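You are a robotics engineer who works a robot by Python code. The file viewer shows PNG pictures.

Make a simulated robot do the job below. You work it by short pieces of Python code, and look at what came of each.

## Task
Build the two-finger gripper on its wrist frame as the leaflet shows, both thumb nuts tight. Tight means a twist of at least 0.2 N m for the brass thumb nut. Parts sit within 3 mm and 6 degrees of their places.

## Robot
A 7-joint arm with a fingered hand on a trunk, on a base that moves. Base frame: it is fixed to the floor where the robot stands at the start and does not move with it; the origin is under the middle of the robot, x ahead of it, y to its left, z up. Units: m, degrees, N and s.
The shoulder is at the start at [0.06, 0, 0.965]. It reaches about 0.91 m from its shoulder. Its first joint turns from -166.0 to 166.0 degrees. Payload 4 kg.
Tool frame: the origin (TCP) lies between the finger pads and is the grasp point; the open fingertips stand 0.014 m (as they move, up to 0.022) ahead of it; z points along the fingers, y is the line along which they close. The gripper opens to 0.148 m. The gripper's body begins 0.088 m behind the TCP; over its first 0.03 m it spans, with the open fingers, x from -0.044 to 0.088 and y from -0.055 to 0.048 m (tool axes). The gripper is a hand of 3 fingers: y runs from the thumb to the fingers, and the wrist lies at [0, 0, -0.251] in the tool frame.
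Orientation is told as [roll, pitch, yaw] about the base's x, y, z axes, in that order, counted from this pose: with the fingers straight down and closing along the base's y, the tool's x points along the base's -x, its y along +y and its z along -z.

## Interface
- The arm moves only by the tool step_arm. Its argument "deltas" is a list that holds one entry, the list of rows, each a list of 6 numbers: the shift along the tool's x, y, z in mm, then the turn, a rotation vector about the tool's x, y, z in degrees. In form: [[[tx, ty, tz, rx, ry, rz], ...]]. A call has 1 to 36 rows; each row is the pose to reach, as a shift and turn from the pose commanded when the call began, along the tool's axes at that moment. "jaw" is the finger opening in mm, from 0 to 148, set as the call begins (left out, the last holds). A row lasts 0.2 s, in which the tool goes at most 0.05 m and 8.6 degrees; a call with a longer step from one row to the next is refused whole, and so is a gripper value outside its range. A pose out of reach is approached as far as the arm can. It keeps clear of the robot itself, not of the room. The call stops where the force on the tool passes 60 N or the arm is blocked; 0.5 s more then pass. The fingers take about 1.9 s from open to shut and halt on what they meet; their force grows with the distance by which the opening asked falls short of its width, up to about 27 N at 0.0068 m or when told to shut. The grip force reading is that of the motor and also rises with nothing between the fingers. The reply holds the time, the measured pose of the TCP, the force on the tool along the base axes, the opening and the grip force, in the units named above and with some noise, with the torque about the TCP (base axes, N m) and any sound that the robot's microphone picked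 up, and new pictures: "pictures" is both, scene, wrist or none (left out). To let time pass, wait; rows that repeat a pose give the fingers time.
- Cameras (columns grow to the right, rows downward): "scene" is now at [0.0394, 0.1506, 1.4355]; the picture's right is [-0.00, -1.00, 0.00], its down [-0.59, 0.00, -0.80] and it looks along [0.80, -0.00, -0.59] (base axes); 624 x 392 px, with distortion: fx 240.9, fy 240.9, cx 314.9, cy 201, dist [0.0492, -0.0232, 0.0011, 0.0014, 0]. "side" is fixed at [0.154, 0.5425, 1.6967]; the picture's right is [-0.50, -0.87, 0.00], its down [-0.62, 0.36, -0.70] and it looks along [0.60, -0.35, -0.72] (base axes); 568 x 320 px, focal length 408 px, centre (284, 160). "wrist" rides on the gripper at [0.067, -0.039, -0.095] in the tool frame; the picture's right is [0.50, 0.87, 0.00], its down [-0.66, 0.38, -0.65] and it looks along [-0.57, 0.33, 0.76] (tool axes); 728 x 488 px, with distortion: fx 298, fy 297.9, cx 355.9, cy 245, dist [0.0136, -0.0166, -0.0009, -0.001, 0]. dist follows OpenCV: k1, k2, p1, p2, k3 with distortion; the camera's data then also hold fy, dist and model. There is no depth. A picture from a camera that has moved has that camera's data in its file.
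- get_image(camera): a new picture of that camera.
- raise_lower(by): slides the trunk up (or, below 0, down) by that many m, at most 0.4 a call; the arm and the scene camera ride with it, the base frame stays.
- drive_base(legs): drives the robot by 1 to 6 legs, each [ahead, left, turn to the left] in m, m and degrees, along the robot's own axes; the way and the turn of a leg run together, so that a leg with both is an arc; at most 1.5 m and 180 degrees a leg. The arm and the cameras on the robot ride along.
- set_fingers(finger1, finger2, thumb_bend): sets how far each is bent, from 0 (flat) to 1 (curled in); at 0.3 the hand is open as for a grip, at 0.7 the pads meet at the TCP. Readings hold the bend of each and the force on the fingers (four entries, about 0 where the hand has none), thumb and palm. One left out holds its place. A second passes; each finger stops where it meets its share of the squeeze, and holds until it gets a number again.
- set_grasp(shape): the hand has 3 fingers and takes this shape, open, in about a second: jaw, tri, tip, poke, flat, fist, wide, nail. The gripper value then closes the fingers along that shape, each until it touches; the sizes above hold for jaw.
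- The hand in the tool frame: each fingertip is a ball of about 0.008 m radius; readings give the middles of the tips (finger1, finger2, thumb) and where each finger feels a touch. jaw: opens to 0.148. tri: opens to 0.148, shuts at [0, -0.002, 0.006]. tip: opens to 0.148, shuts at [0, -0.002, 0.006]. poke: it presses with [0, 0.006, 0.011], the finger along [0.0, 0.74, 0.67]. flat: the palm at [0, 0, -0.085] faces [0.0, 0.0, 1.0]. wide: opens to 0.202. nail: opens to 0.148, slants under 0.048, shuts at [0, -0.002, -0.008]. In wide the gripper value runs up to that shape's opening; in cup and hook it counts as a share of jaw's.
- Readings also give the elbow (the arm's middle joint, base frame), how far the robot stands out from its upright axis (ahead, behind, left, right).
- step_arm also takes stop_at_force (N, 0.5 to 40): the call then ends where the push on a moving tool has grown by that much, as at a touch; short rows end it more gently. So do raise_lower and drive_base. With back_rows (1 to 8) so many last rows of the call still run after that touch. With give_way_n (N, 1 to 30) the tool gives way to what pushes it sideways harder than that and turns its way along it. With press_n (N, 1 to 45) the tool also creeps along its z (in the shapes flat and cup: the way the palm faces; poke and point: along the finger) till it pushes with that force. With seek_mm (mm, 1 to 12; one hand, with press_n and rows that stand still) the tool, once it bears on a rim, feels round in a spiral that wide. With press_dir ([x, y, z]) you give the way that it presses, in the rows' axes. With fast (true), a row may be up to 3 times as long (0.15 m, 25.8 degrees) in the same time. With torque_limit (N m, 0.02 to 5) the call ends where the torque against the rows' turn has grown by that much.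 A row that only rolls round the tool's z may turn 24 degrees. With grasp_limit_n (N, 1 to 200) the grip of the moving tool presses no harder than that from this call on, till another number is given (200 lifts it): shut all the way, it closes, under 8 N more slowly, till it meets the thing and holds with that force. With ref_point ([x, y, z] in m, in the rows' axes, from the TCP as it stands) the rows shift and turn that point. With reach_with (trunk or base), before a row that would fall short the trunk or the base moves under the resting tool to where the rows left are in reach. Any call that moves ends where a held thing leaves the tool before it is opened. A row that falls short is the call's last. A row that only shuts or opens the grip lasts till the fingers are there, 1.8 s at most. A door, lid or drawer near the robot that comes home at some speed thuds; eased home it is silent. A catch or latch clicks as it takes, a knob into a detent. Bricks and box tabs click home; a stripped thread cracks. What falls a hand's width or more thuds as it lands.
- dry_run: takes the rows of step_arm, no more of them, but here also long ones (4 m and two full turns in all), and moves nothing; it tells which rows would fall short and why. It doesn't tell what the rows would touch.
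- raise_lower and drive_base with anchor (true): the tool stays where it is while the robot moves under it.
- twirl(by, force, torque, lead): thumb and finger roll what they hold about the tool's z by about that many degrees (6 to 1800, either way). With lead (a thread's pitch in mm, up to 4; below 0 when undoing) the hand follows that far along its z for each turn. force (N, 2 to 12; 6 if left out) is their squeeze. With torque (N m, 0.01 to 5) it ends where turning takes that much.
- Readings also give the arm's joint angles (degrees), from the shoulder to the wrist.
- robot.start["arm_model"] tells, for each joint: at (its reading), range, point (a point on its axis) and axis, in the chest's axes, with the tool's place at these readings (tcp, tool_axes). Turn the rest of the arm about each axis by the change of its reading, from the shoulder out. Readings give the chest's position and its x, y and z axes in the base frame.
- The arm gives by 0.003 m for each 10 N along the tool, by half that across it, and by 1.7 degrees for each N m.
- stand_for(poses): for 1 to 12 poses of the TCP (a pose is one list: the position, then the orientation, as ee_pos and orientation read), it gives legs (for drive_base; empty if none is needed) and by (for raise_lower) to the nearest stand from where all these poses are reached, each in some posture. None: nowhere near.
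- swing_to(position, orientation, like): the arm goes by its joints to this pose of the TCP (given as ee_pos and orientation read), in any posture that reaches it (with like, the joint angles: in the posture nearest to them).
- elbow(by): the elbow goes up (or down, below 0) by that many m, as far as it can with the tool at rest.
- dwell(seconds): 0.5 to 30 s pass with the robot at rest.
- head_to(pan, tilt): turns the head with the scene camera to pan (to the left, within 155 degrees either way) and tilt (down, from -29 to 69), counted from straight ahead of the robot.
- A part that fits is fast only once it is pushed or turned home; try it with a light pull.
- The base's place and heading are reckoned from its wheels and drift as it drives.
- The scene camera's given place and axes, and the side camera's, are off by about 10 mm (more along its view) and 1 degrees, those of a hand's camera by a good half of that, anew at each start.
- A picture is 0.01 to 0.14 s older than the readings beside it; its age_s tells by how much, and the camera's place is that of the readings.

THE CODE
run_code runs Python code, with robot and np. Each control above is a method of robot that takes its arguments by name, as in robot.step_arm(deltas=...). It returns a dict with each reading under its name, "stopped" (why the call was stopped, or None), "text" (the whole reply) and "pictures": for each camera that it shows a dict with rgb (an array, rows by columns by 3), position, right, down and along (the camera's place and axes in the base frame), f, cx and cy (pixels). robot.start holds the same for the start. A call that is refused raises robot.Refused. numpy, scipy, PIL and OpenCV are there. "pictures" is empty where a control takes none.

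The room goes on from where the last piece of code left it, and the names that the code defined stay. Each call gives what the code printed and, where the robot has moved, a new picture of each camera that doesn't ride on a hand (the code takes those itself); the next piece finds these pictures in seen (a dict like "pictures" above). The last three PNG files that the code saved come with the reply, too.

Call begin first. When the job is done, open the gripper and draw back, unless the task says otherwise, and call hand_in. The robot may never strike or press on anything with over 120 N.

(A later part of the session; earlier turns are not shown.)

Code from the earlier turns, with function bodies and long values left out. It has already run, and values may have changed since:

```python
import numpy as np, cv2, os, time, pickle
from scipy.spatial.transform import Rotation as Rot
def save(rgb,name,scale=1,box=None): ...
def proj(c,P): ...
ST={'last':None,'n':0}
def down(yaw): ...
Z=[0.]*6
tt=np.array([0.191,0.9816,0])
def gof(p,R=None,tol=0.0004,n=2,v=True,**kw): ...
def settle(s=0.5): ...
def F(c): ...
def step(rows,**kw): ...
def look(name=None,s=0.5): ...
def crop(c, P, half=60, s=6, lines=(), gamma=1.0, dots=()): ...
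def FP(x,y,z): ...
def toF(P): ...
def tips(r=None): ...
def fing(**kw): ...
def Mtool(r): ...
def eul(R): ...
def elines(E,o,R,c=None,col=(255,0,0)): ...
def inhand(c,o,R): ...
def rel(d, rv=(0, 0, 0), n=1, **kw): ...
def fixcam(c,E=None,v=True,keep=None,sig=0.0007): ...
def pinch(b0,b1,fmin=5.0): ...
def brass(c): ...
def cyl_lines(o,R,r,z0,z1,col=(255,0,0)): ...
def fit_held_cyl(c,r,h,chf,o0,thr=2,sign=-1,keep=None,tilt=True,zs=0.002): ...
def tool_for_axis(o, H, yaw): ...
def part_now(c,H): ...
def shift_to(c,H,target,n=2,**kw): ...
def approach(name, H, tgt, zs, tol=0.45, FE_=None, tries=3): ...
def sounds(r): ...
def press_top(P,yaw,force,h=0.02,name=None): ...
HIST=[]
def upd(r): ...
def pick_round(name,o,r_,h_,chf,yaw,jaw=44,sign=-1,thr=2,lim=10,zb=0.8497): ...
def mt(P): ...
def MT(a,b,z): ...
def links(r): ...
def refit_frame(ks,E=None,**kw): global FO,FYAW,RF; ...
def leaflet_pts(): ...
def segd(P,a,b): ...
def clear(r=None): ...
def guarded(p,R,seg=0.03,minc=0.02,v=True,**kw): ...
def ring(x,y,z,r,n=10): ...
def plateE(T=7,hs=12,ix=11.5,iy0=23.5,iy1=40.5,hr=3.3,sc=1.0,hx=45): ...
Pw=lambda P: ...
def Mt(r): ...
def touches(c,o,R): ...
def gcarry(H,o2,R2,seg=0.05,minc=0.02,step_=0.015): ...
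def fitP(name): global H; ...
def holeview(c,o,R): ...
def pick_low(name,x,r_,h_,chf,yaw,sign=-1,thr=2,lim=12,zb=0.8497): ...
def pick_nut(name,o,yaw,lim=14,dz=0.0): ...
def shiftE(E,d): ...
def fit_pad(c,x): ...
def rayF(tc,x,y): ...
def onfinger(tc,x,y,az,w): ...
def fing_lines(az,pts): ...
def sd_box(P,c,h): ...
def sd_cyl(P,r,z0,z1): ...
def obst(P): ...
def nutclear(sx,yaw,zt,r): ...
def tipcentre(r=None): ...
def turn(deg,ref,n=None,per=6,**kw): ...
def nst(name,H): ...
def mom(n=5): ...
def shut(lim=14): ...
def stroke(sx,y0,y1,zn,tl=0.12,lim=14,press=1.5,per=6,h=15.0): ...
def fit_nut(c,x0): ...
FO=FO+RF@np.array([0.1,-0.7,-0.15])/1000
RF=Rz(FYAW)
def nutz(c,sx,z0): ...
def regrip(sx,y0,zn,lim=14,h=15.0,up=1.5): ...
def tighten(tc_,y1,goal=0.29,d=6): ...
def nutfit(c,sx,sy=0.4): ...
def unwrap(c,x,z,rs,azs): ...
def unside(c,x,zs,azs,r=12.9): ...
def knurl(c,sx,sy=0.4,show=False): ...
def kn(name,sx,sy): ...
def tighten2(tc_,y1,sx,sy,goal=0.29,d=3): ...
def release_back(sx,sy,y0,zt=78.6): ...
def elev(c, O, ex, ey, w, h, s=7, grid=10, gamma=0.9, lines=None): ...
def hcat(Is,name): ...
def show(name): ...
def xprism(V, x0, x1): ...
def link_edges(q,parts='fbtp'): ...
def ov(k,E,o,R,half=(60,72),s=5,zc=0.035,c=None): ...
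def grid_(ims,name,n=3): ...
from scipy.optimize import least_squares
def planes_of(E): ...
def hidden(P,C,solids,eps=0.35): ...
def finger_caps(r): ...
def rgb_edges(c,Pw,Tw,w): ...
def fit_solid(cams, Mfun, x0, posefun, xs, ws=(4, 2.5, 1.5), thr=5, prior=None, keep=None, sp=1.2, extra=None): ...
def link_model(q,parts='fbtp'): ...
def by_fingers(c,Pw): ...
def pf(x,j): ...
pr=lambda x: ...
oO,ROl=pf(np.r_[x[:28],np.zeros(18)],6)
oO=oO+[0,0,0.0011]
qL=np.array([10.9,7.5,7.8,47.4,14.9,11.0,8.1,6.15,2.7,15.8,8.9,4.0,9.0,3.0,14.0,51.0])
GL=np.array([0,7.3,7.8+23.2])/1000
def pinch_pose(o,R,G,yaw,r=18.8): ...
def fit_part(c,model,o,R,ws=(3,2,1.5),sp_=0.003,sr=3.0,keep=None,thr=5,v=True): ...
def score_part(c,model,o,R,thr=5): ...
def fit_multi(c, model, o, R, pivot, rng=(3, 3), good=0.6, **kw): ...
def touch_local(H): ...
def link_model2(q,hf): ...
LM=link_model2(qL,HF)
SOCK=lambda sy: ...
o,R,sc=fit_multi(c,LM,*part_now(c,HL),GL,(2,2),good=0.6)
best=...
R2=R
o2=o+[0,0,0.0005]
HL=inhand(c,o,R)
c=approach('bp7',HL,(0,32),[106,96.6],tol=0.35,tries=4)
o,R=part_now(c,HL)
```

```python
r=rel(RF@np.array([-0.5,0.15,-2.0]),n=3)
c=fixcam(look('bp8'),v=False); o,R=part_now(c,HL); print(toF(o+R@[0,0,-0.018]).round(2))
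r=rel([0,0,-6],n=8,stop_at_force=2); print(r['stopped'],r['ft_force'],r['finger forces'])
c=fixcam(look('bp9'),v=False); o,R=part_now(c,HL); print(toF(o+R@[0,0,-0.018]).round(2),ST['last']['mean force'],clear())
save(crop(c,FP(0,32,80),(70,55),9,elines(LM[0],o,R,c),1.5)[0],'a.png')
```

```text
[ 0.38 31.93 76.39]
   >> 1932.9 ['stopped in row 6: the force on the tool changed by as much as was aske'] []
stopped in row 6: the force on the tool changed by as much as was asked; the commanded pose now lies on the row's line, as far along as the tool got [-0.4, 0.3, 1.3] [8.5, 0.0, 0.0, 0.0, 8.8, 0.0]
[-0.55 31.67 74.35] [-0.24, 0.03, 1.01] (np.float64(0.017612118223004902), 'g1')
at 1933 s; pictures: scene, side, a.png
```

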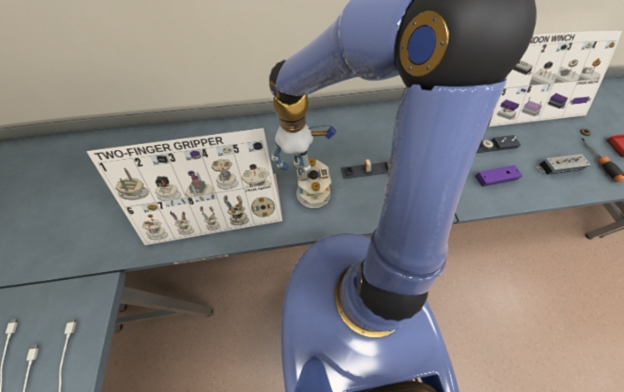

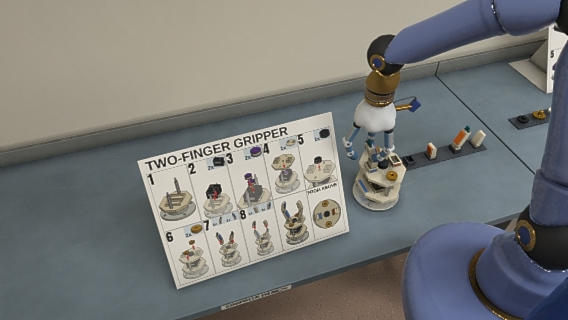

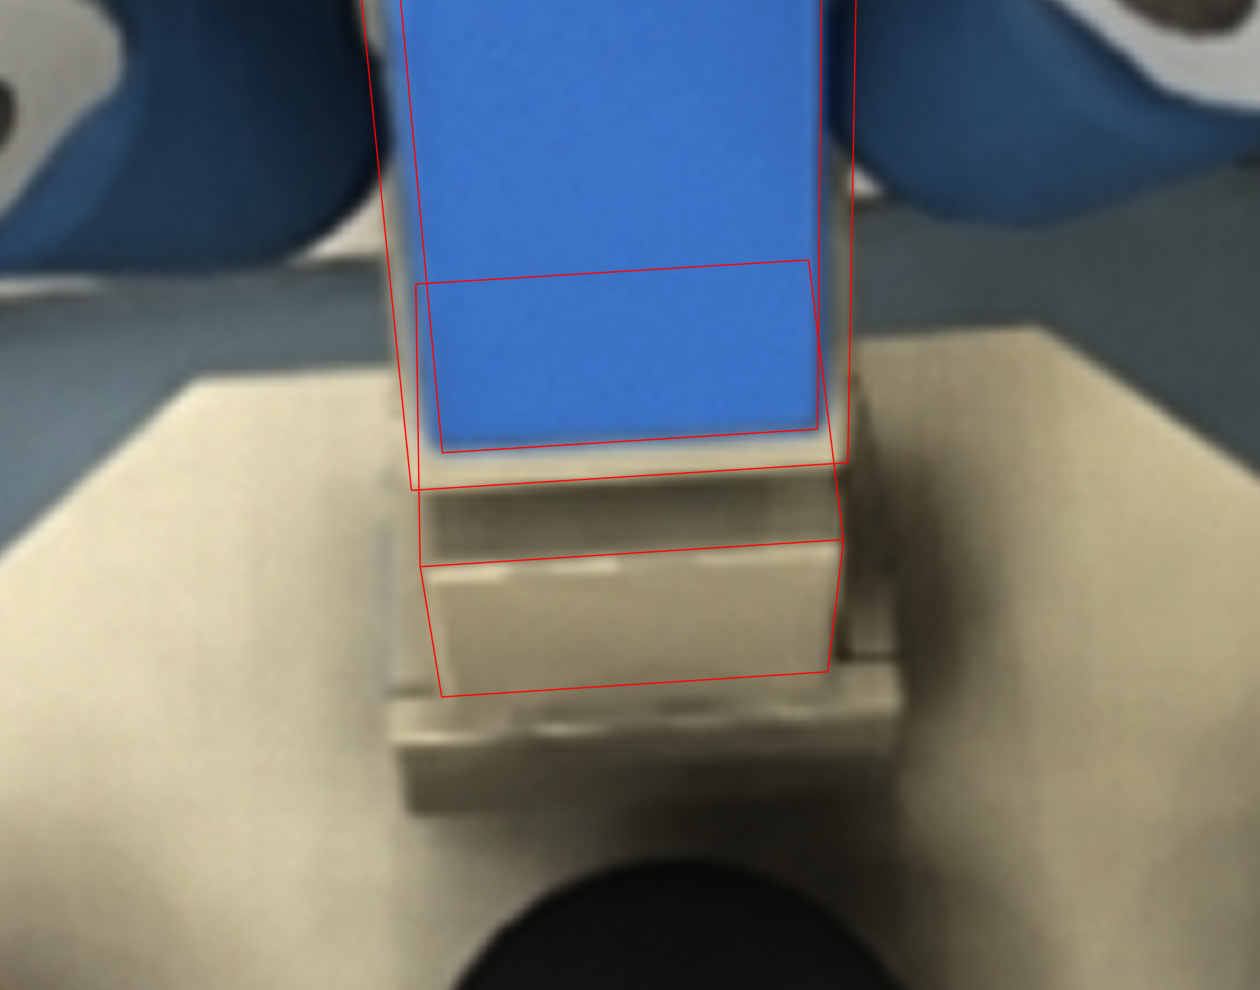

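```python
def foot(c,H): o,R=part_now(c,H); return toF(o+R@[0,0,-0.018])
def nudge(name,H,tgt,z,fn,tol=0.25,tries=5):
    for i in range(tries):
        c=fixcam(look(name),v=False); f=fn(c,H); e=np.r_[tgt,z]-f; print('  at',f.round(2),ST['last']['mean force'])
        if np.linalg.norm(e[:2])<tol and abs(e[2])<1.0: return c
        rel([0,0,4],n=1); rel(RF@(e*[0.8,0.8,1])+[0,0,-4],n=4)
    return c
rel([0,0,3],n=2)
c=nudge('bp10',HL,(-0.15,32.7),76.3,foot)
save(crop(c,FP(0,32,80),(70,55),9,[],1.5)[0],'b.png')
r=rel([0,0,-7],n=9,stop_at_force=2); print(r['stopped'],r['ft_force'],r['finger forces'])
c=fixcam(look('bp11'),v=False); o,R=part_now(c,HL); print(foot(c,HL).round(2),ST['last']['mean force'],clear())
save(crop(c,FP(0,32,80),(70,55),9,elines(LM[0],o,R,c),1.5)[0],'a.png')
```

```text
at [-0.5  31.8  76.46] [0.25, -0.15, -0.14]
  at [-0.15 32.66 76.96] [-0.14, -0.22, -0.12]
None [-0.6, 0.9, -0.9] [8.4, 0.0, 0.0, 0.1, 8.4, 0.1]
[-0.45 33.15 70.48] [-0.26, 0.02, 0.12] (np.float64(0.015163848102959272), 'g1')
at 1939 s; pictures: scene, side, b.png, a.png
```

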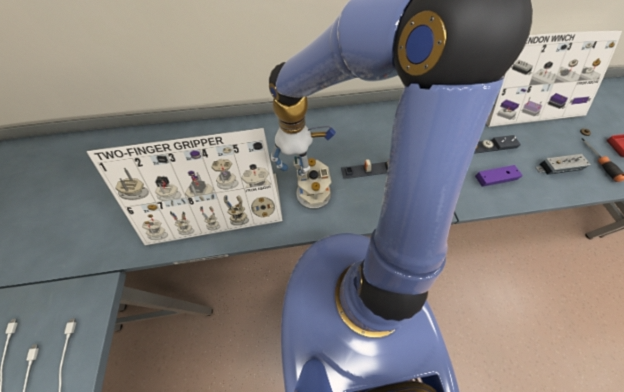

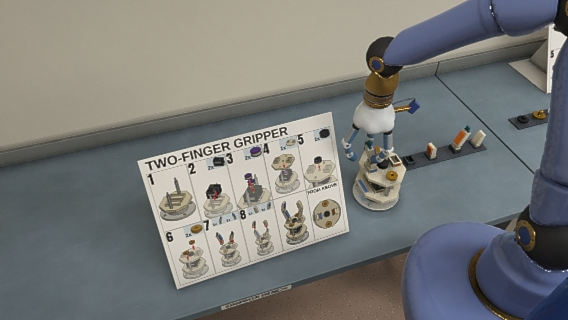

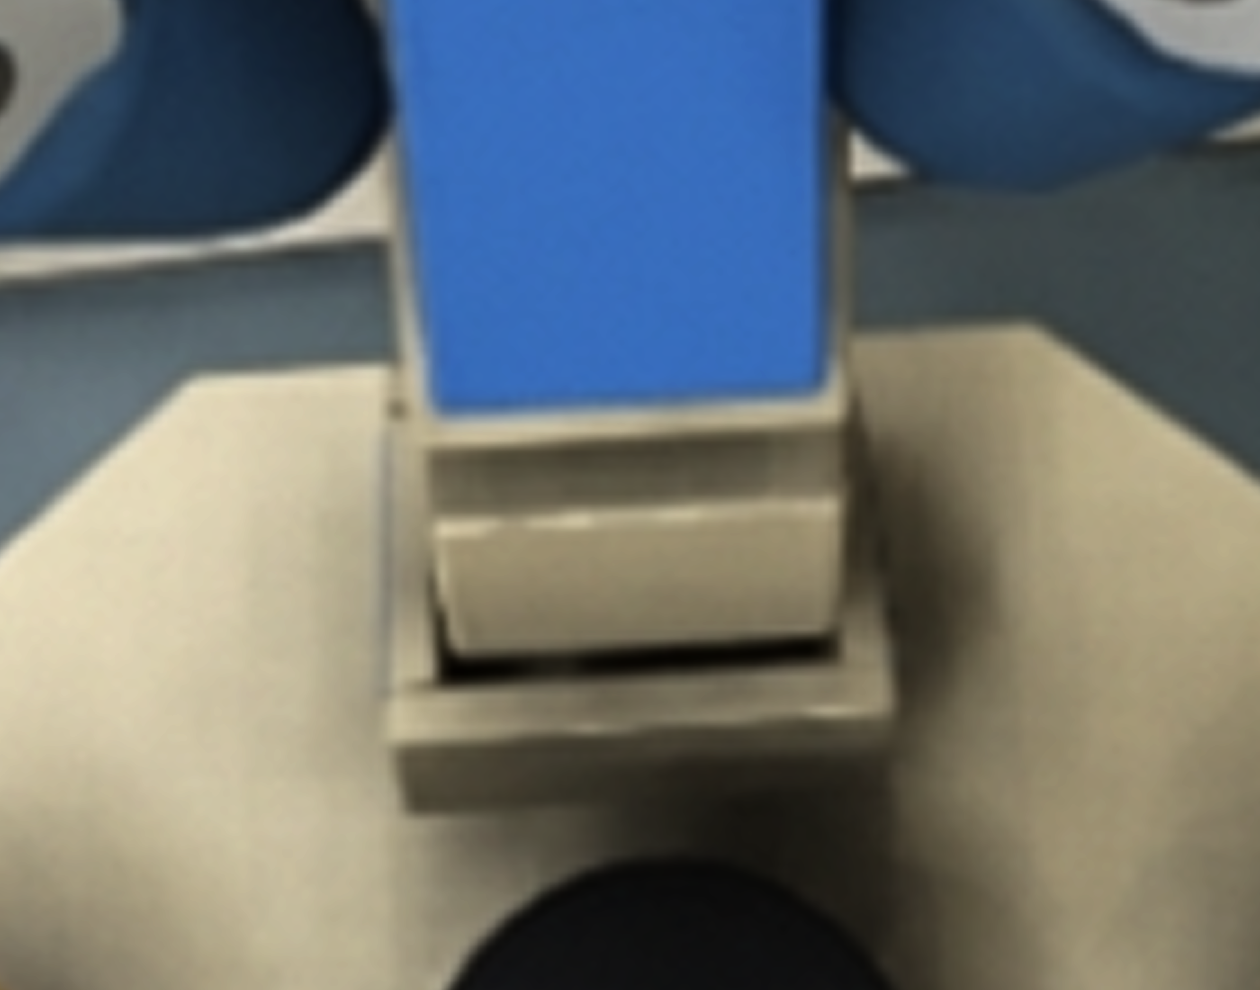

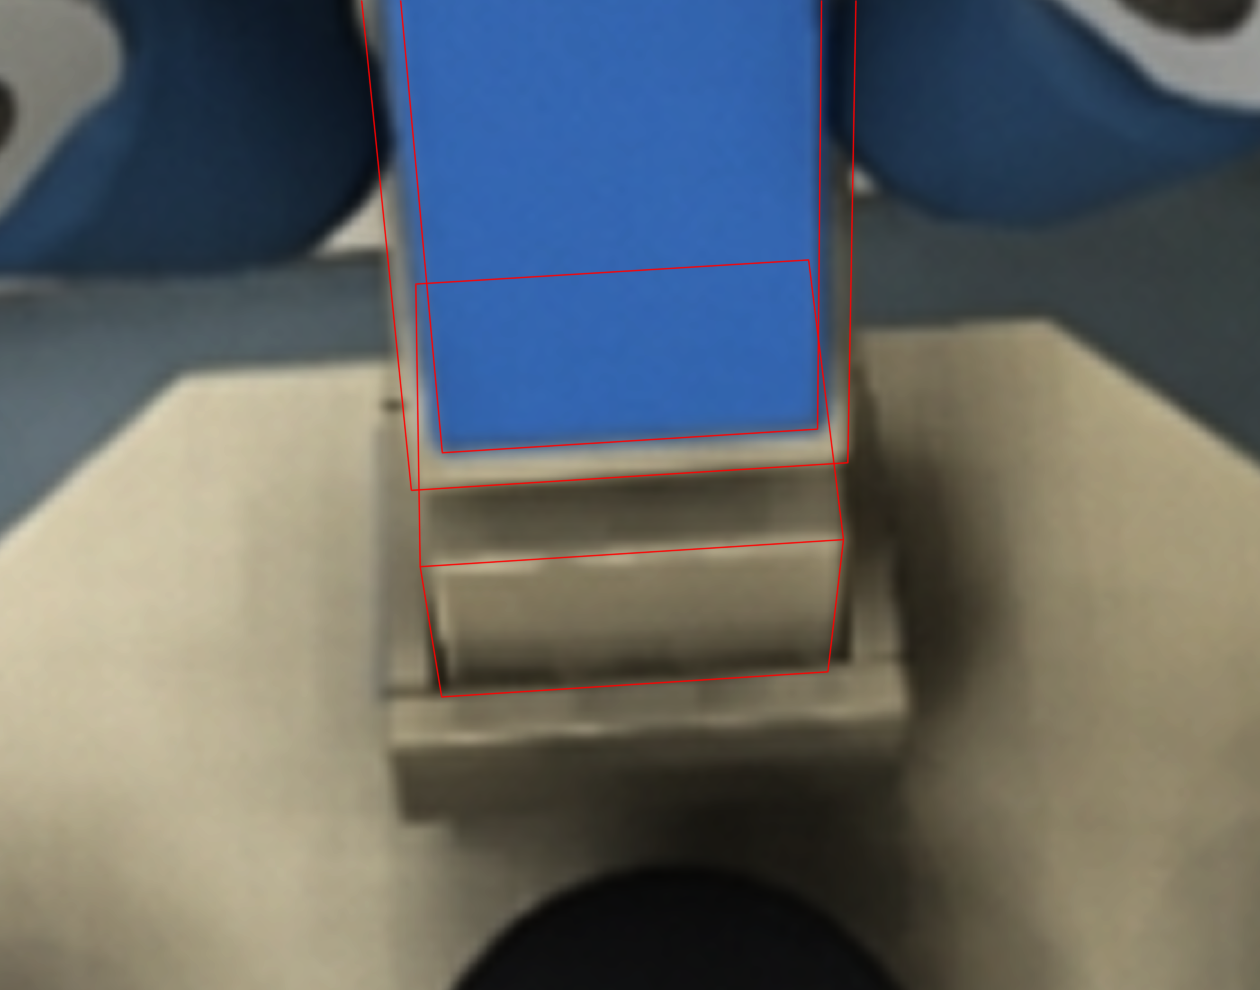

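```python
r=rel([0,0,-11],n=11,stop_at_force=3); print(r['stopped'],r['ft_force'],r['finger forces'])
c=fixcam(look('bp12'),v=False); print(foot(c,HL).round(2),ST['last']['mean force'],clear())
def heard_since(n0): return any('heard' in h.get('text','') for h in HIST[n0:])
n0=len(HIST)-4
for fN in (4,7,10):
    if heard_since(n0): break
    r=step([Z]*6,press_n=fN); c=fixcam(look('bp13'),v=False); print(fN,foot(c,HL).round(2),ST['last']['mean force'],r['finger forces'],tips())
o,R,sc=fit_multi(c,LM,*part_now(c,HL),GL,(2,2),good=0.45); print(sc,toF(o).round(2),eul(RF.T@R))
save(crop(c,o+[0,0,0.033],(75,105),6,elines(LM[0],o,R,c),0.9)[0],'a.png')
```

```text
>> 1942.0 ['stopped in row 11: the force on the tool changed by as much as was ask'] []
stopped in row 11: the force on the tool changed by as much as was asked; the commanded pose now lies on the row's line, as far along as the tool got [-0.3, 0.3, 1.9] [8.5, 0.0, 0.0, 0.0, 8.8, 0.1]
[ 0.14 32.83 61.89] [0.28, -0.3, 1.42] (np.float64(0.011814033199241592), 'g1')
4 [ 0.25 32.89 61.59] [-0.18, 0.23, 3.14] [8.9, 0.1, 0.0, 0.1, 9.0, 0.0] (r19.5 a29 z6.7) (r32.3 a151 z5.5) (r18.4 a-88 z4.5)
   >> 1946.1 ['heard: snap'] ['heard']
7 [-0.11 32.44 58.73] [-0.29, -1.07, 1.63] [4.0, 0.0, 0.1, 0.0, 3.7, 0.0] (r19.5 a32 z5.8) (r32.3 a151 z5.5) (r18.1 a-89 z5.7)
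0.49 [-0.06 33.5  79.43] [ 2.4383 -0.1103 -0.3757]
at 1947 s; pictures: scene, side, a.png
```

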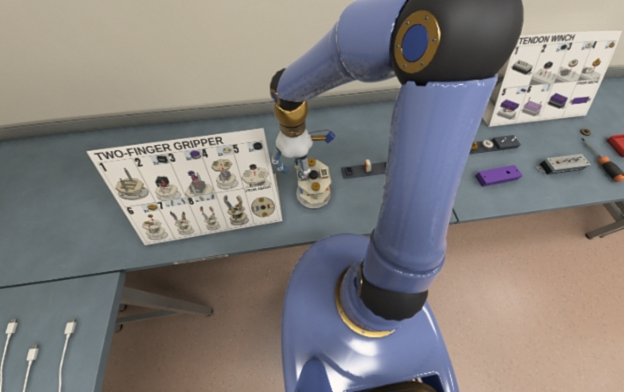

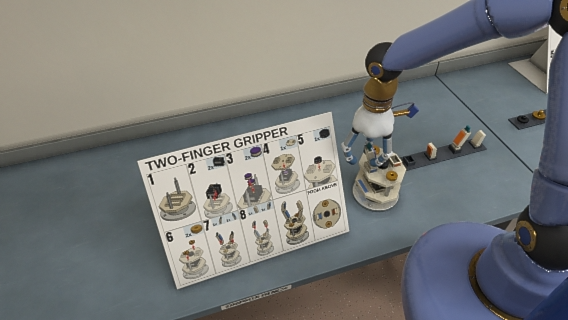

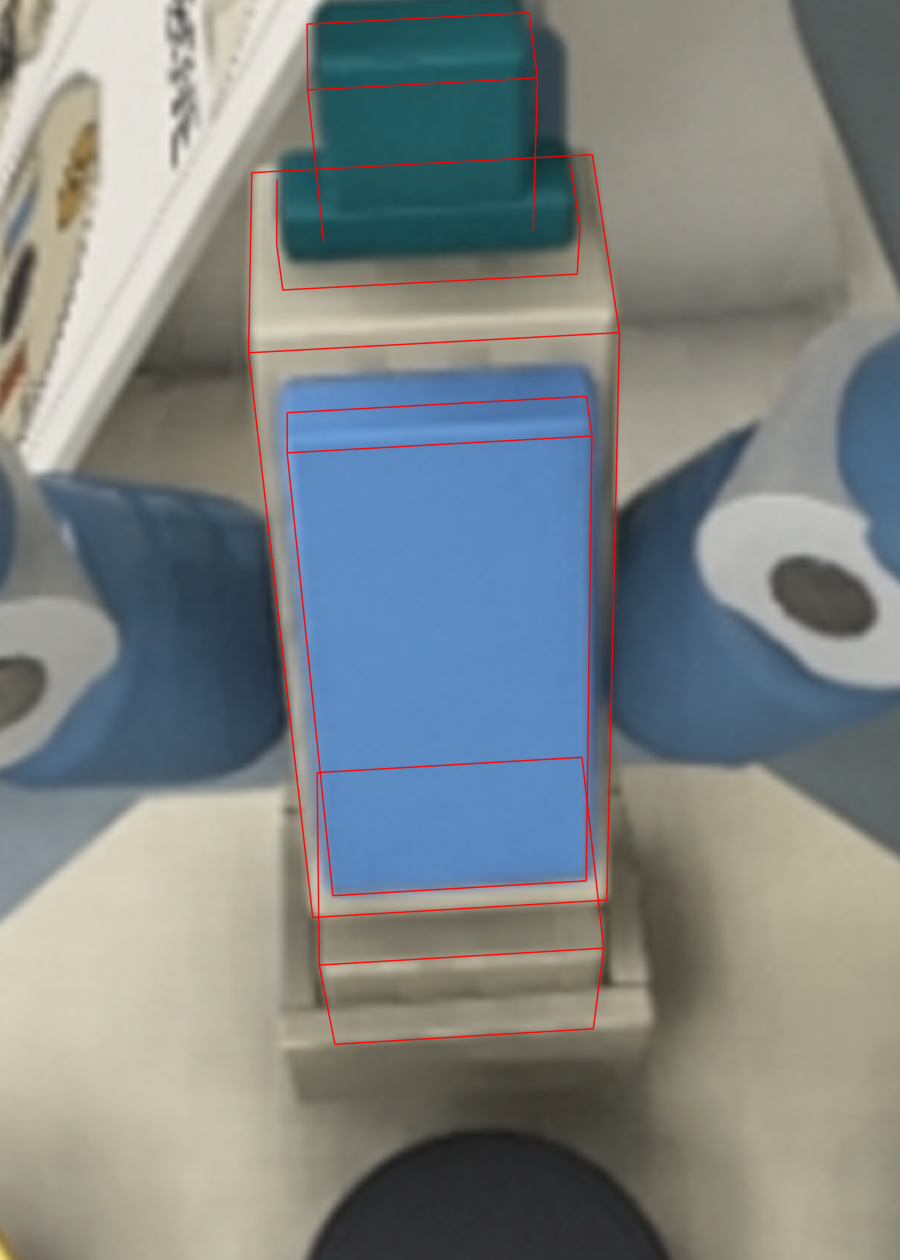

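```python
fing(finger1=0.57,thumb_bend=0.57); r=settle(0.5); print(tips(),r['finger forces'])
r=rel([0,0,30],n=5,stop_at_force=3); print(r['stopped'],clear())
r=rel(RF@np.array([0,-3,32]),n=4,stop_at_force=3); print(r['stopped'],clear())
c=fixcam(look('bp14'))
LMs=link_model(qL,'btp')
o,R,sc=fit_multi(c,LMs,FP(0,32,80.3),RF,np.array([0,0,-0.01]),(2,2),good=0.5,sp_=0.0007,sr=1); print(sc,toF(o).round(2),eul(RF.T@R))
save(crop(c,o+[0,0,0.033],(75,85),7,elines(LMs[0],o,R,c),0.9)[0],'a.png')
```

```text
{'finger1': 0.57, 'thumb_bend': 0.57} [0.56, 0.57, 0.56] (r33.2 a30 z6.0) (r32.3 a151 z5.5) (r33.9 a-91 z6.3) [0.0, 0.0, 0.0, 0.1, 0.0, 0.0] 0.0439 0.1 None
(r33.2 a30 z6.0) (r32.3 a151 z5.5) (r33.9 a-91 z6.3) [0.0, 0.0, 0.0, 0.1, 0.0, 0.1]
None (np.float64(0.022775674271173264), 'f1')
None (np.float64(0.03613758267990562), 'f1')
  fixcam [ 0.34 -0.29  0.56] 179 0.108
0.45 [-0.09 32.25 81.48] [ 0.8708  0.0221 -0.3088]
at 1952 s; pictures: scene, side, a.png
```

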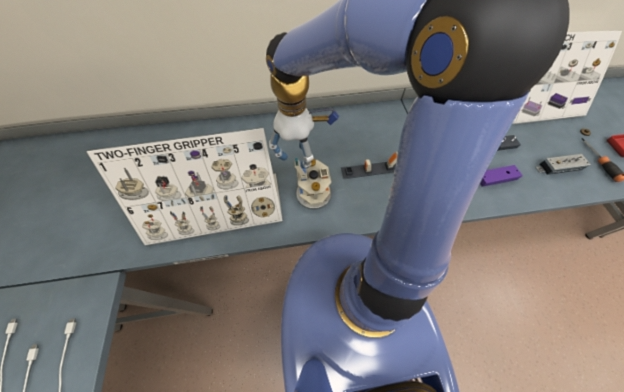

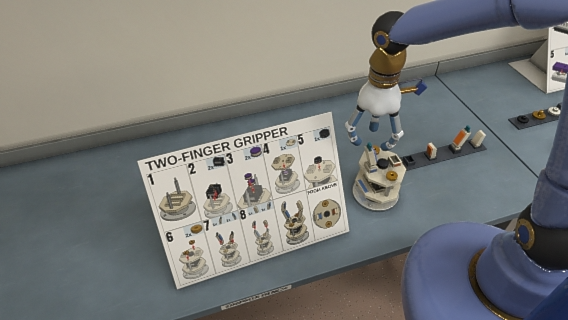

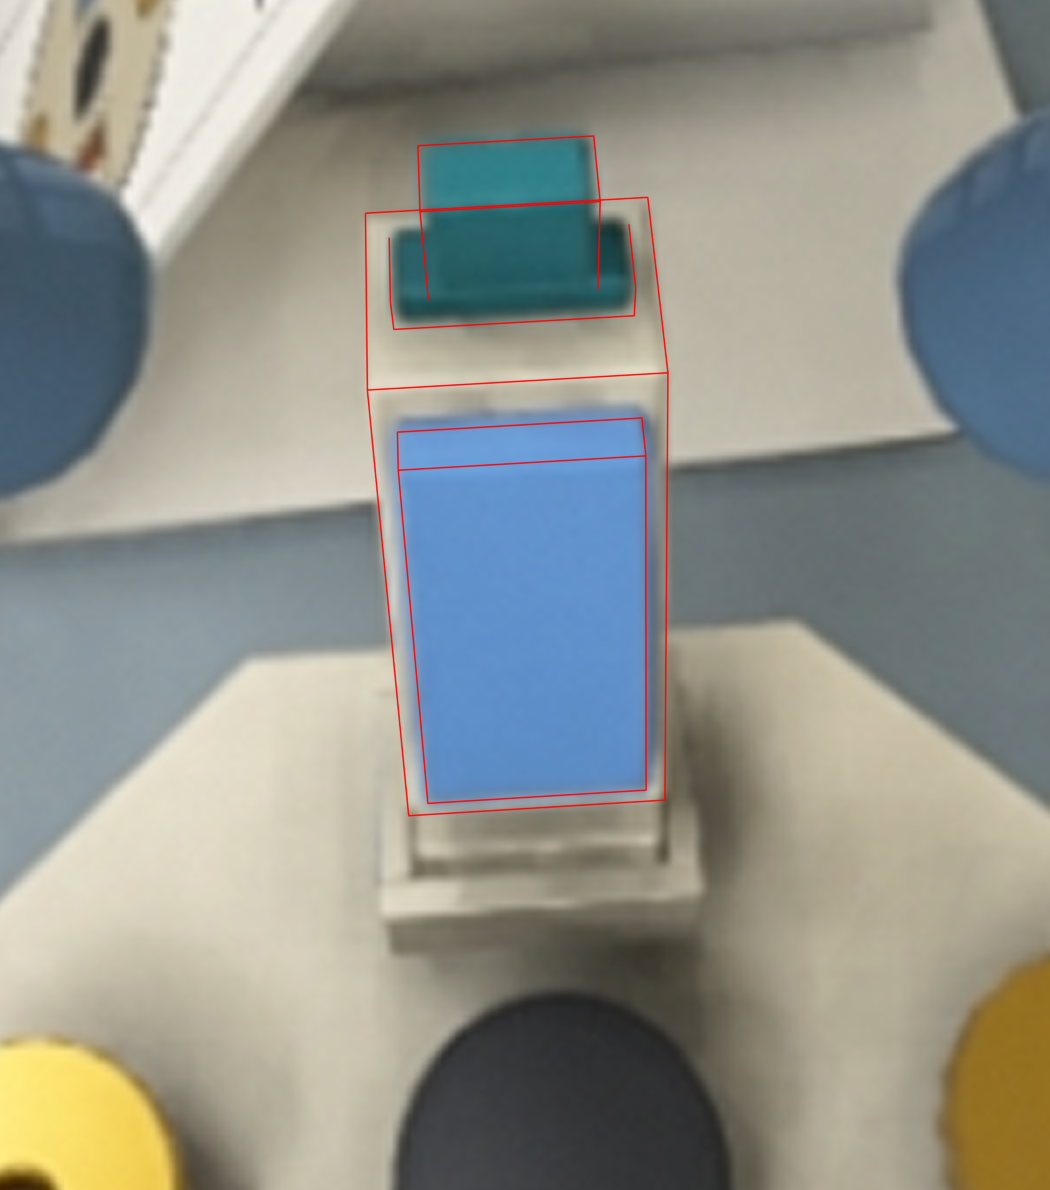

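```python
fing(finger1=0.56,thumb_bend=0.56,finger2=0.595)
guarded(FP(0,-60,200),down(48),seg=0.06,v=False)
pP,RP=pinch_pose(oO,ROl,GL,-131.3); pP=pP-tt*0.001; print(pP)
guarded(MT(0.66,-0.10,1.06),down(-42),seg=0.08,v=False)
guarded(pP+[0,0,0.085],RP,seg=0.08,v=False); print(ST['last']['joint angles'],tips())
LMr=link_model(qL,'fbtp')
c=look('op0'); o,R=fit_part(c,LMr,oO,ROl,sp_=0.001,sr=0.5)
save(crop(c,o+[0,0,0.04],(110,85),6,elines(link_edges(qL),o,R,c),0.9)[0],'a.png'); save(F(c),'b.png')
```

```text
{'finger1': 0.56, 'thumb_bend': 0.56, 'finger2': 0.595} [0.56, 0.59, 0.56] (r33.2 a30 z6.0) (r28.4 a151 z6.3) (r33.9 a-91 z6.3) [0.0, 0.0, 0.1, 0.1, 0.0, 0.0] 0.0444 0.0 None
[ 0.6172 -0.3147  0.9072]
[23.6, 33.7, -7.7, 94.5, 5.0, 52.1, -2.7] (r33.2 a30 z6.0) (r28.4 a151 z6.3) (r33.9 a-91 z6.3)
  fit d [0.06 1.4  3.01] [-0.27 -0.03  0.1 ] 222 342 0.171 sd [0.12 0.18 0.69 0.22 0.21 0.37]
at 1968 s; pictures: scene, side, a.png, b.png
```

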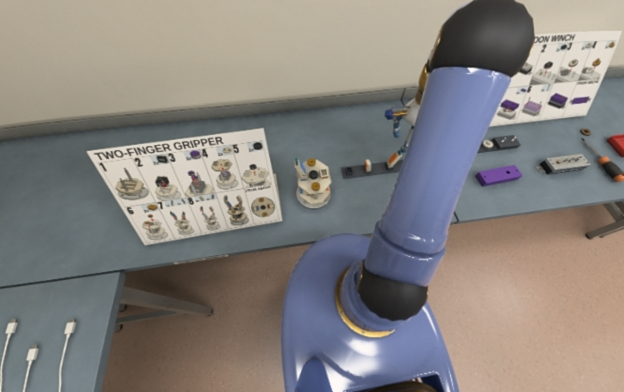

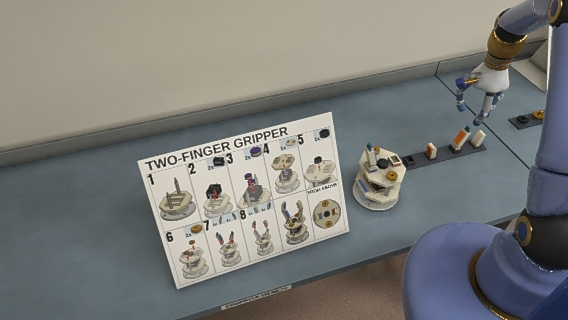

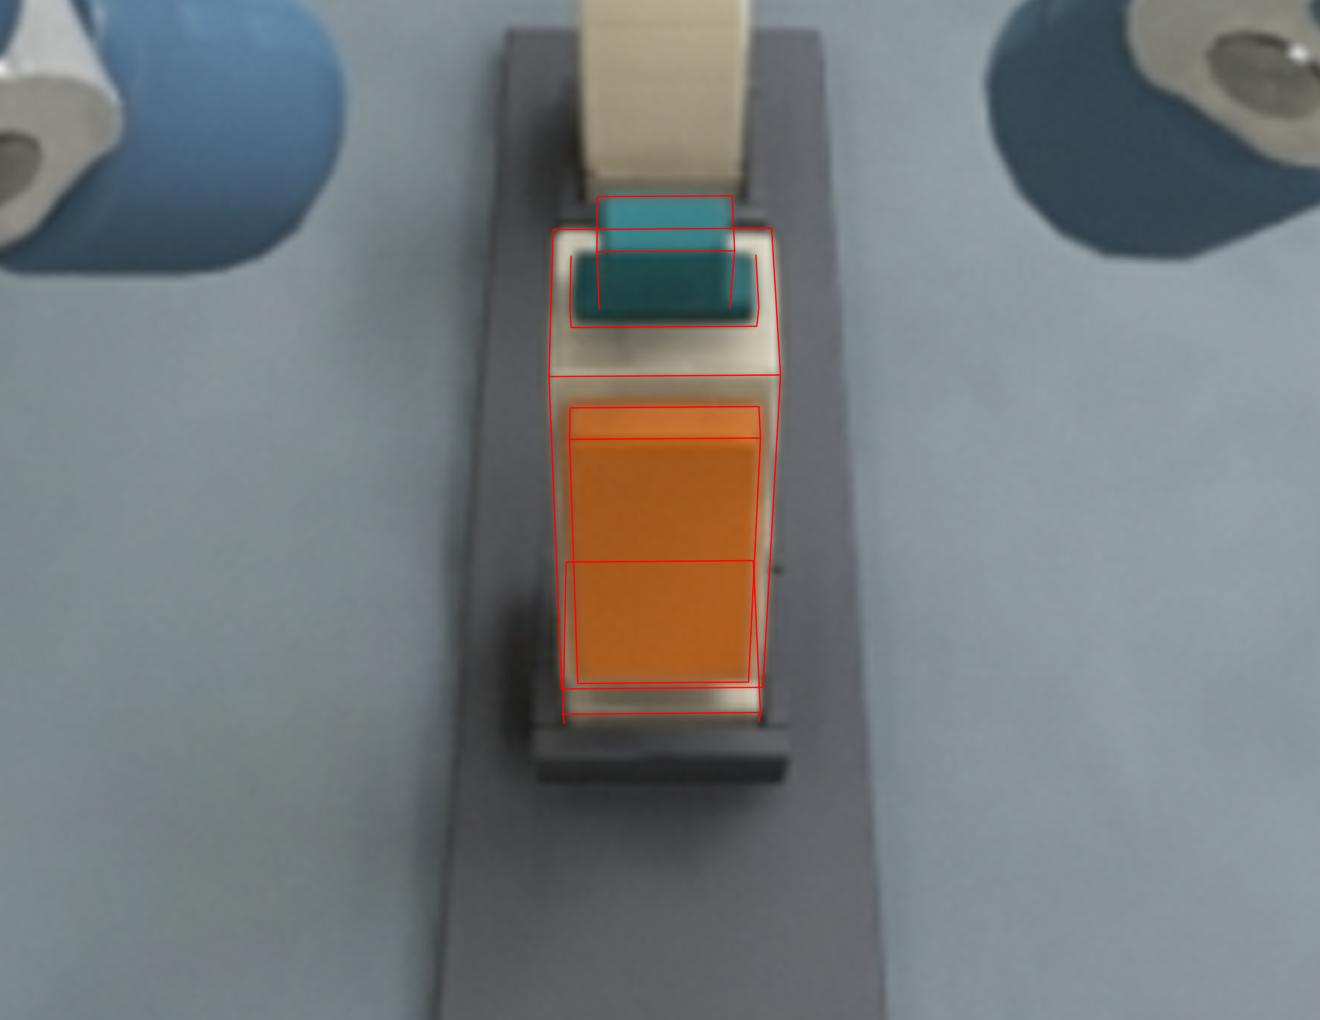

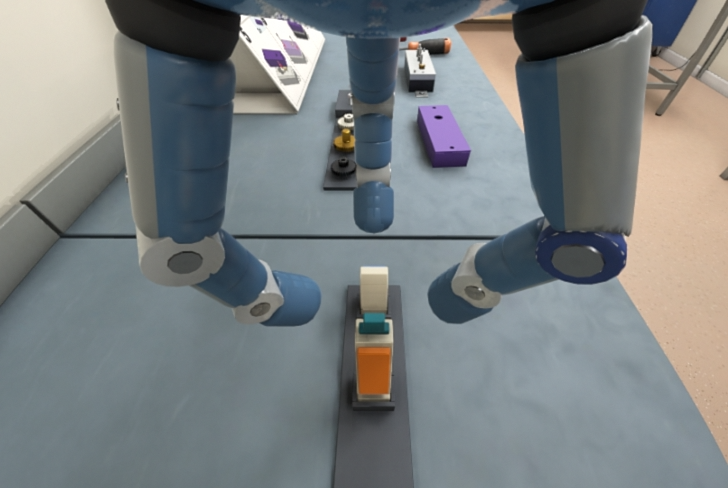

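```python
r=gof(pP+[0,0,0.03],RP,stop_at_force=3,v=False); print(r['stopped'])
r=gof(pP,RP,stop_at_force=3); c=look('op1'); o,R,sc=fit_multi(c,LMr,oO,ROl,np.array([0,0,-0.01]),(1,1),good=0.5,sp_=0.001,sr=0.5); print(sc,(o-oO)*1000,eul(ROl.T@R))
Hh=inhand(c,o,R); g=(Hh[0]+Hh[1]@GL)*1000; print('grip point in tool',g.round(2),'want',(Mtool(19.5)*1000).round(2),tips(),ST['last']['finger forces'])
save(crop(c,o+[0,0,0.035],(110,100),5,elines(link_edges(qL),o,R,c),0.9)[0],'a.png')
```

```text
None
gof time_s=1974.5 ee_pos=[0.6164, -0.3146, 0.9057] orientation=[0.1, 0.0, -131.0] ft_force=[-0.1, 0.3, -0.8] moment=[-0.02, 0.01, 0.03] grip_width=0.0444 grip_force=0.1 stopped=None
0.46 [0.1865 1.1779 0.7591] [-0.4865 -0.0893 -0.462 ]
grip point in tool [10.12 -5.26  4.33] want [ 8.44 -4.88  6.  ] (r33.2 a30 z6.0) (r28.4 a151 z6.3) (r33.9 a-91 z6.3) [0.0, 0.0, 0.0, 0.0, 0.0, 0.0]
at 1975 s; pictures: scene, side, a.png
```

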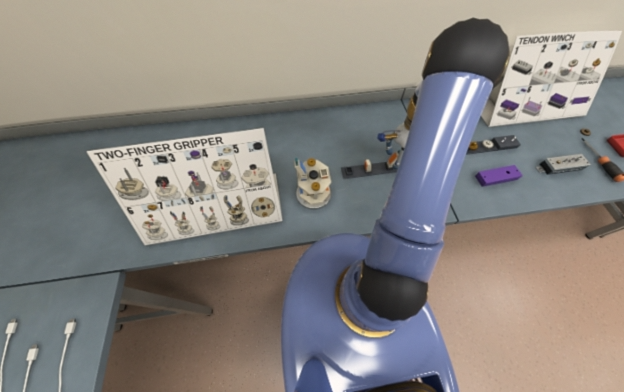

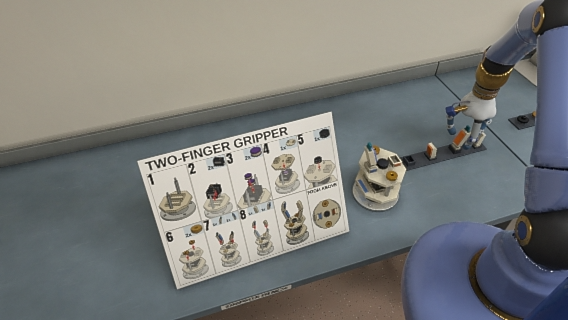

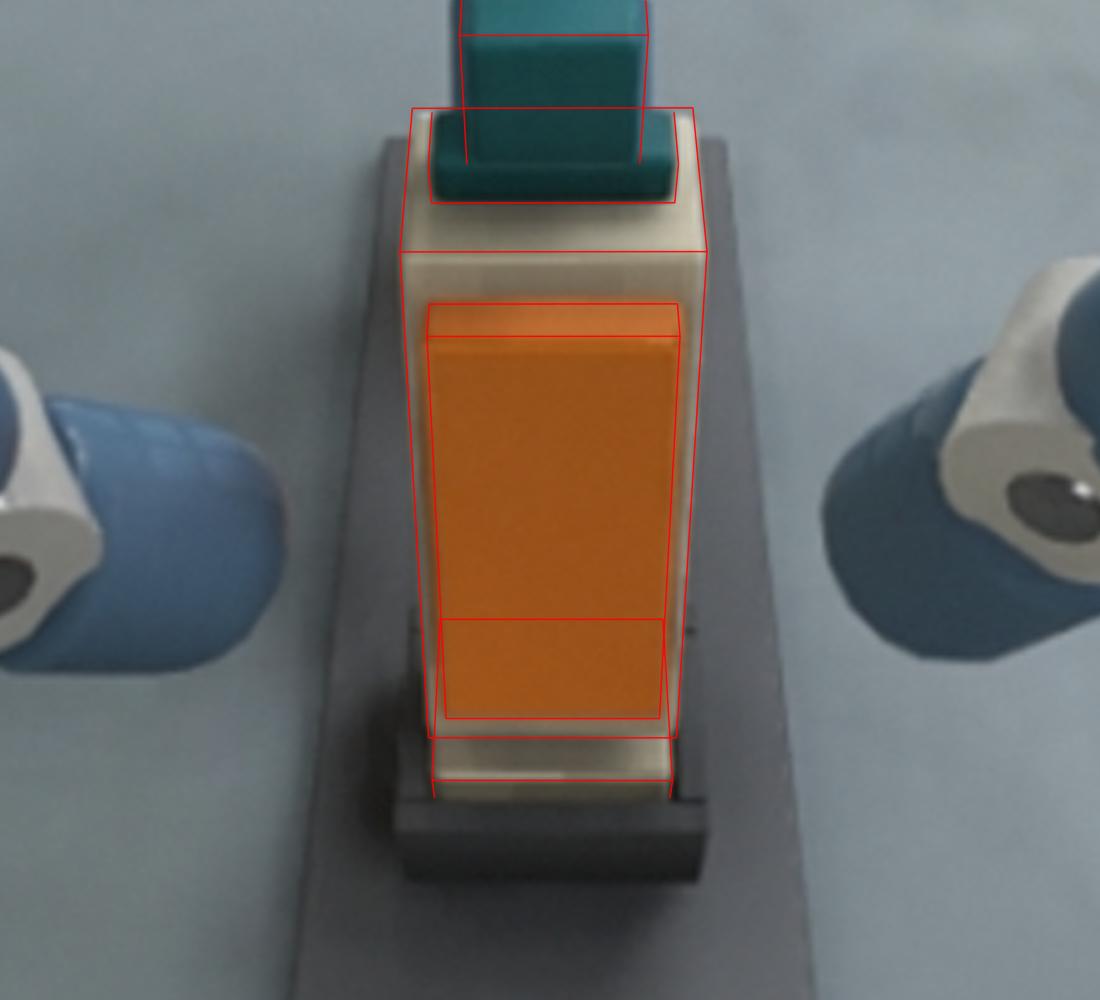

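```python
fing(finger1=0.6,thumb_bend=0.6)
pinch(0.622,0.648)
c=look('op2'); o,R,sc=fit_multi(c,LMr,o,R,np.array([0,0,-0.008]),(4,3),good=0.48); HL=inhand(c,o,R); print(sc,eul(ROl.T@R),touch_local(HL),ST['last']['mean force'])
d=(R[:,2]*0.5+np.array([0,0,0.5]))*24
r=rel(d,n=12,stop_at_force=5); print(r['stopped'],r['ft_force'],r['finger forces'],tips())
c=look('op3'); o,R,sc=fit_multi(c,LM,*part_now(c,HL),GL,(3,3),good=0.52); HL=inhand(c,o,R); print(sc,eul(ROl.T@R),touch_local(HL))
save(crop(c,o+[0,0,0.033],(75,105),6,elines(LM[0],o,R,c),0.9)[0],'a.png')
```

```text
{'finger1': 0.6, 'thumb_bend': 0.6} [0.6, 0.59, 0.6] (r26.5 a29 z5.9) (r28.4 a151 z6.3) (r26.9 a-89 z6.8) [0.1, 0.0, 0.0, 0.0, 0.1, 0.0] 0.031 0.1 None
{'finger1': 0.622, 'thumb_bend': 0.622} [0.62, 0.59, 0.62] (r22.8 a28 z6.2) (r28.4 a151 z6.3) (r23.2 a-90 z5.6) [0.0, 0.0, 0.0, 0.0, 0.0, 0.1] 0.0246 0.0 None
{'finger1': 0.648, 'thumb_bend': 0.648} [0.64, 0.59, 0.64] (r18.8 a34 z5.4) (r28.4 a151 z6.3) (r18.1 a-89 z5.6) [4.3, 0.0, 0.1, 0.0, 4.7, 0.0] 0.0185 4.5 None
{'finger1': 0.648} [0.64, 0.59, 0.64] (r18.8 a34 z5.4) (r28.4 a151 z6.3) (r18.1 a-89 z5.6) [4.4, 0.0, 0.0, 0.1, 4.7, 0.0] 0.0185 4.7 None
{'finger1': 0.651} [0.63, 0.59, 0.63] (r20.5 a32 z7.4) (r28.4 a151 z6.3) (r18.8 a-91 z4.5) [1.9, 0.1, 0.0, 0.0, 1.9, 0.0] 0.02 1.5 None
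{'thumb_bend': 0.654} [0.62, 0.59, 0.64] (r22.0 a31 z8.1) (r28.4 a151 z6.3) (r16.2 a-90 z5.4) [5.9, 0.0, 0.0, 0.0, 5.2, 0.0] 0.0183 5.3 None
pinch (r22.0 a31 z8.1) (r28.4 a151 z6.3) (r16.2 a-90 z5.4) [5.7, 0.1, 0.0, 0.0, 5.2, 0.1]
0.44 [-3.0034 -3.3216  1.6752] [array([-10.9,   7.5,  28.1]), None, array([11.4,  9. , 29.4])] [0.55, -0.45, 0.11]
None [-0.3, -0.6, 0.3] [5.6, 0.1, 0.0, 0.0, 5.6, 0.1] (r24.9 a22 z8.3) (r28.4 a151 z6.3) (r13.9 a-92 z3.7)
0.13 [-6.7043 -7.8134  0.5911] [array([-10.4,   3.1,  29. ]), None, array([10.4,  8.1, 29.8])]
at 1988 s; pictures: scene, side, a.png
```

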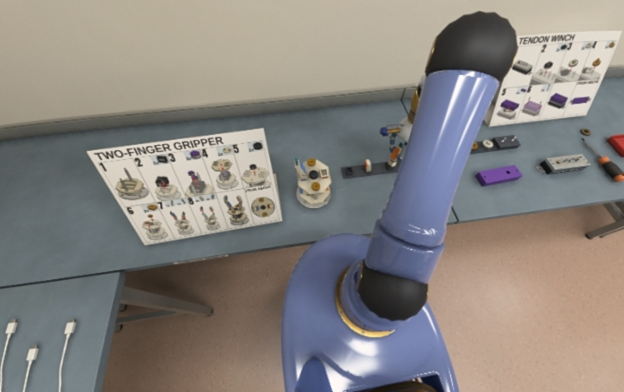

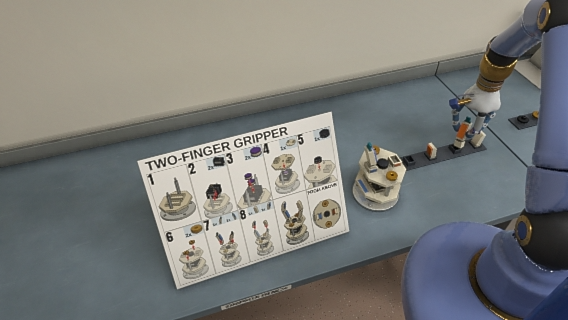

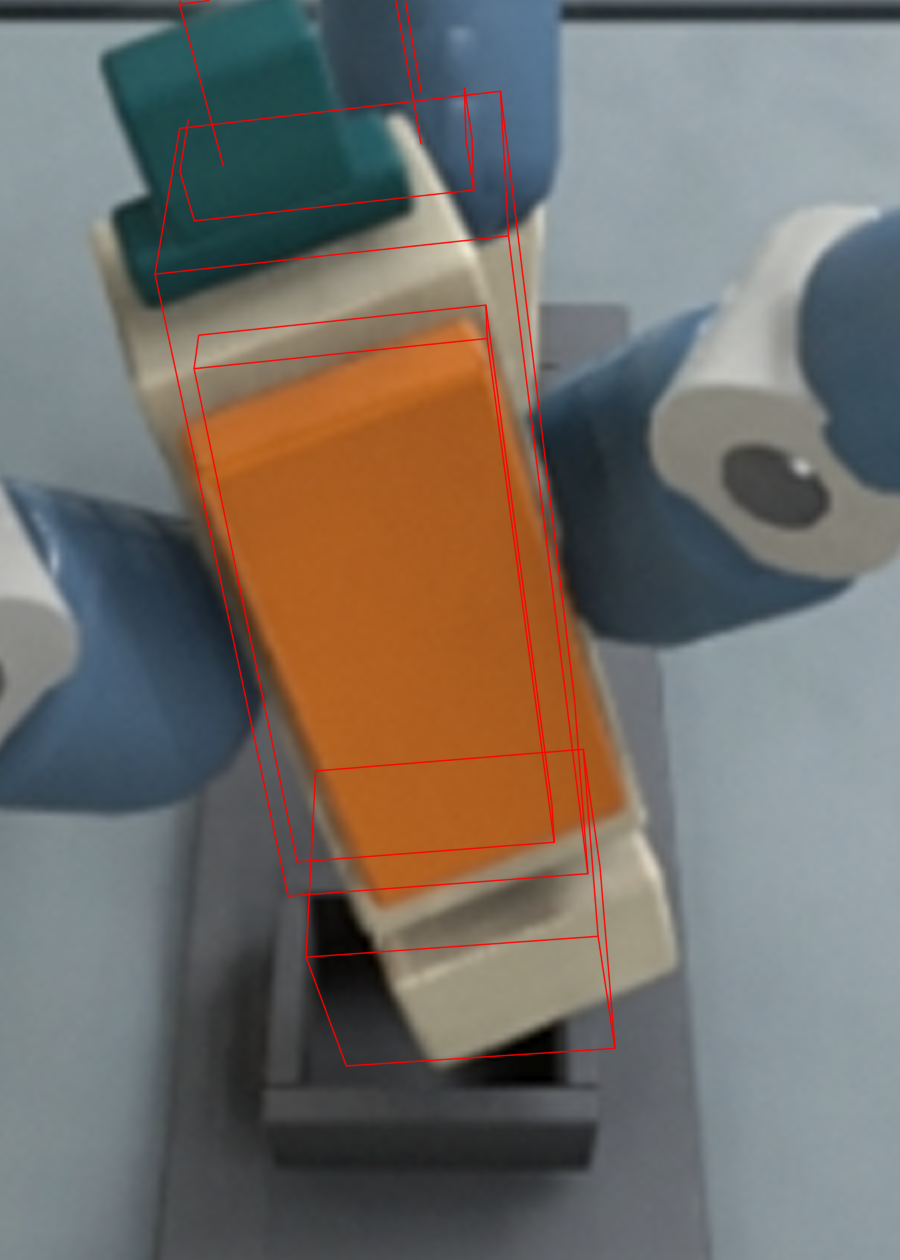

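```python
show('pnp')
o_c=o.copy(); im,mpf=crop(c,o_c+[0,0,0.033],(75,105),6,[],0.9)
yy=lambda z:-7.5+14.9*(z-7.8)/47.4
# link x axis: image right is +x for this link (local frame)
print(proj(c,np.array([o+R@[0.011,0,0],o+R@[-0.011,0,0]])))
P3=np.array([[-11,-8.1,-18],[11,-8.1,-18],[-11,-8.1,0],[11,-8.1,0],[-10.9,7.4,55.2],[10.9,7.4,55.2],[-10.9,22.4,55.2],[10.9,22.4,55.2],[-9,yy(14)-3,14],[9,yy(14)-3,14]])/1000
px=[(440,1068),(680,968),(395,988),(655,875),(138,392),(478,262),(90,225),(402,112),(380,908),(628,805)]
uv=np.array([mpf(*p_) for p_ in px])
f=lambda x:(proj(c,P3@(Rot.from_rotvec(x[3:]).as_matrix()@R).T+o+x[:3])-uv).ravel()
s=least_squares(f,np.zeros(6),x_scale=[.001]*3+[.02]*3); print(np.abs(s.fun).max())
o1,R1=o+s.x[:3],Rot.from_rotvec(s.x[3:]).as_matrix()@R
o,R=fit_part(c,LM,o1,R1); HL=inhand(c,o,R); print(score_part(c,LM,o,R),eul(ROl.T@R),touch_local(HL))
save(crop(c,o+[0,0,0.033],(75,105),6,elines(LM[0],o,R,c),0.9)[0],'a.png')
```

```text
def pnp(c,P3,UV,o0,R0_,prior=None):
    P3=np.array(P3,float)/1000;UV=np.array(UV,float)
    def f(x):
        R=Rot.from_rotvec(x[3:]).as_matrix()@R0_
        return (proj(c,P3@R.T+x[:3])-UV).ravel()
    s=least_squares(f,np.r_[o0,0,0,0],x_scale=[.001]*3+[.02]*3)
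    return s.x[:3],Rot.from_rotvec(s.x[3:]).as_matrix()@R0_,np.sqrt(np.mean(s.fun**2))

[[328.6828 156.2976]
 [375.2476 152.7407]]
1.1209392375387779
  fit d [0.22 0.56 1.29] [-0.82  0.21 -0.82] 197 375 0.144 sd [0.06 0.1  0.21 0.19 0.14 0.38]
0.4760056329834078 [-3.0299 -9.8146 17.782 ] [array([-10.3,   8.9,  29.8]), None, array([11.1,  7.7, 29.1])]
at 1988 s; pictures: a.png
```

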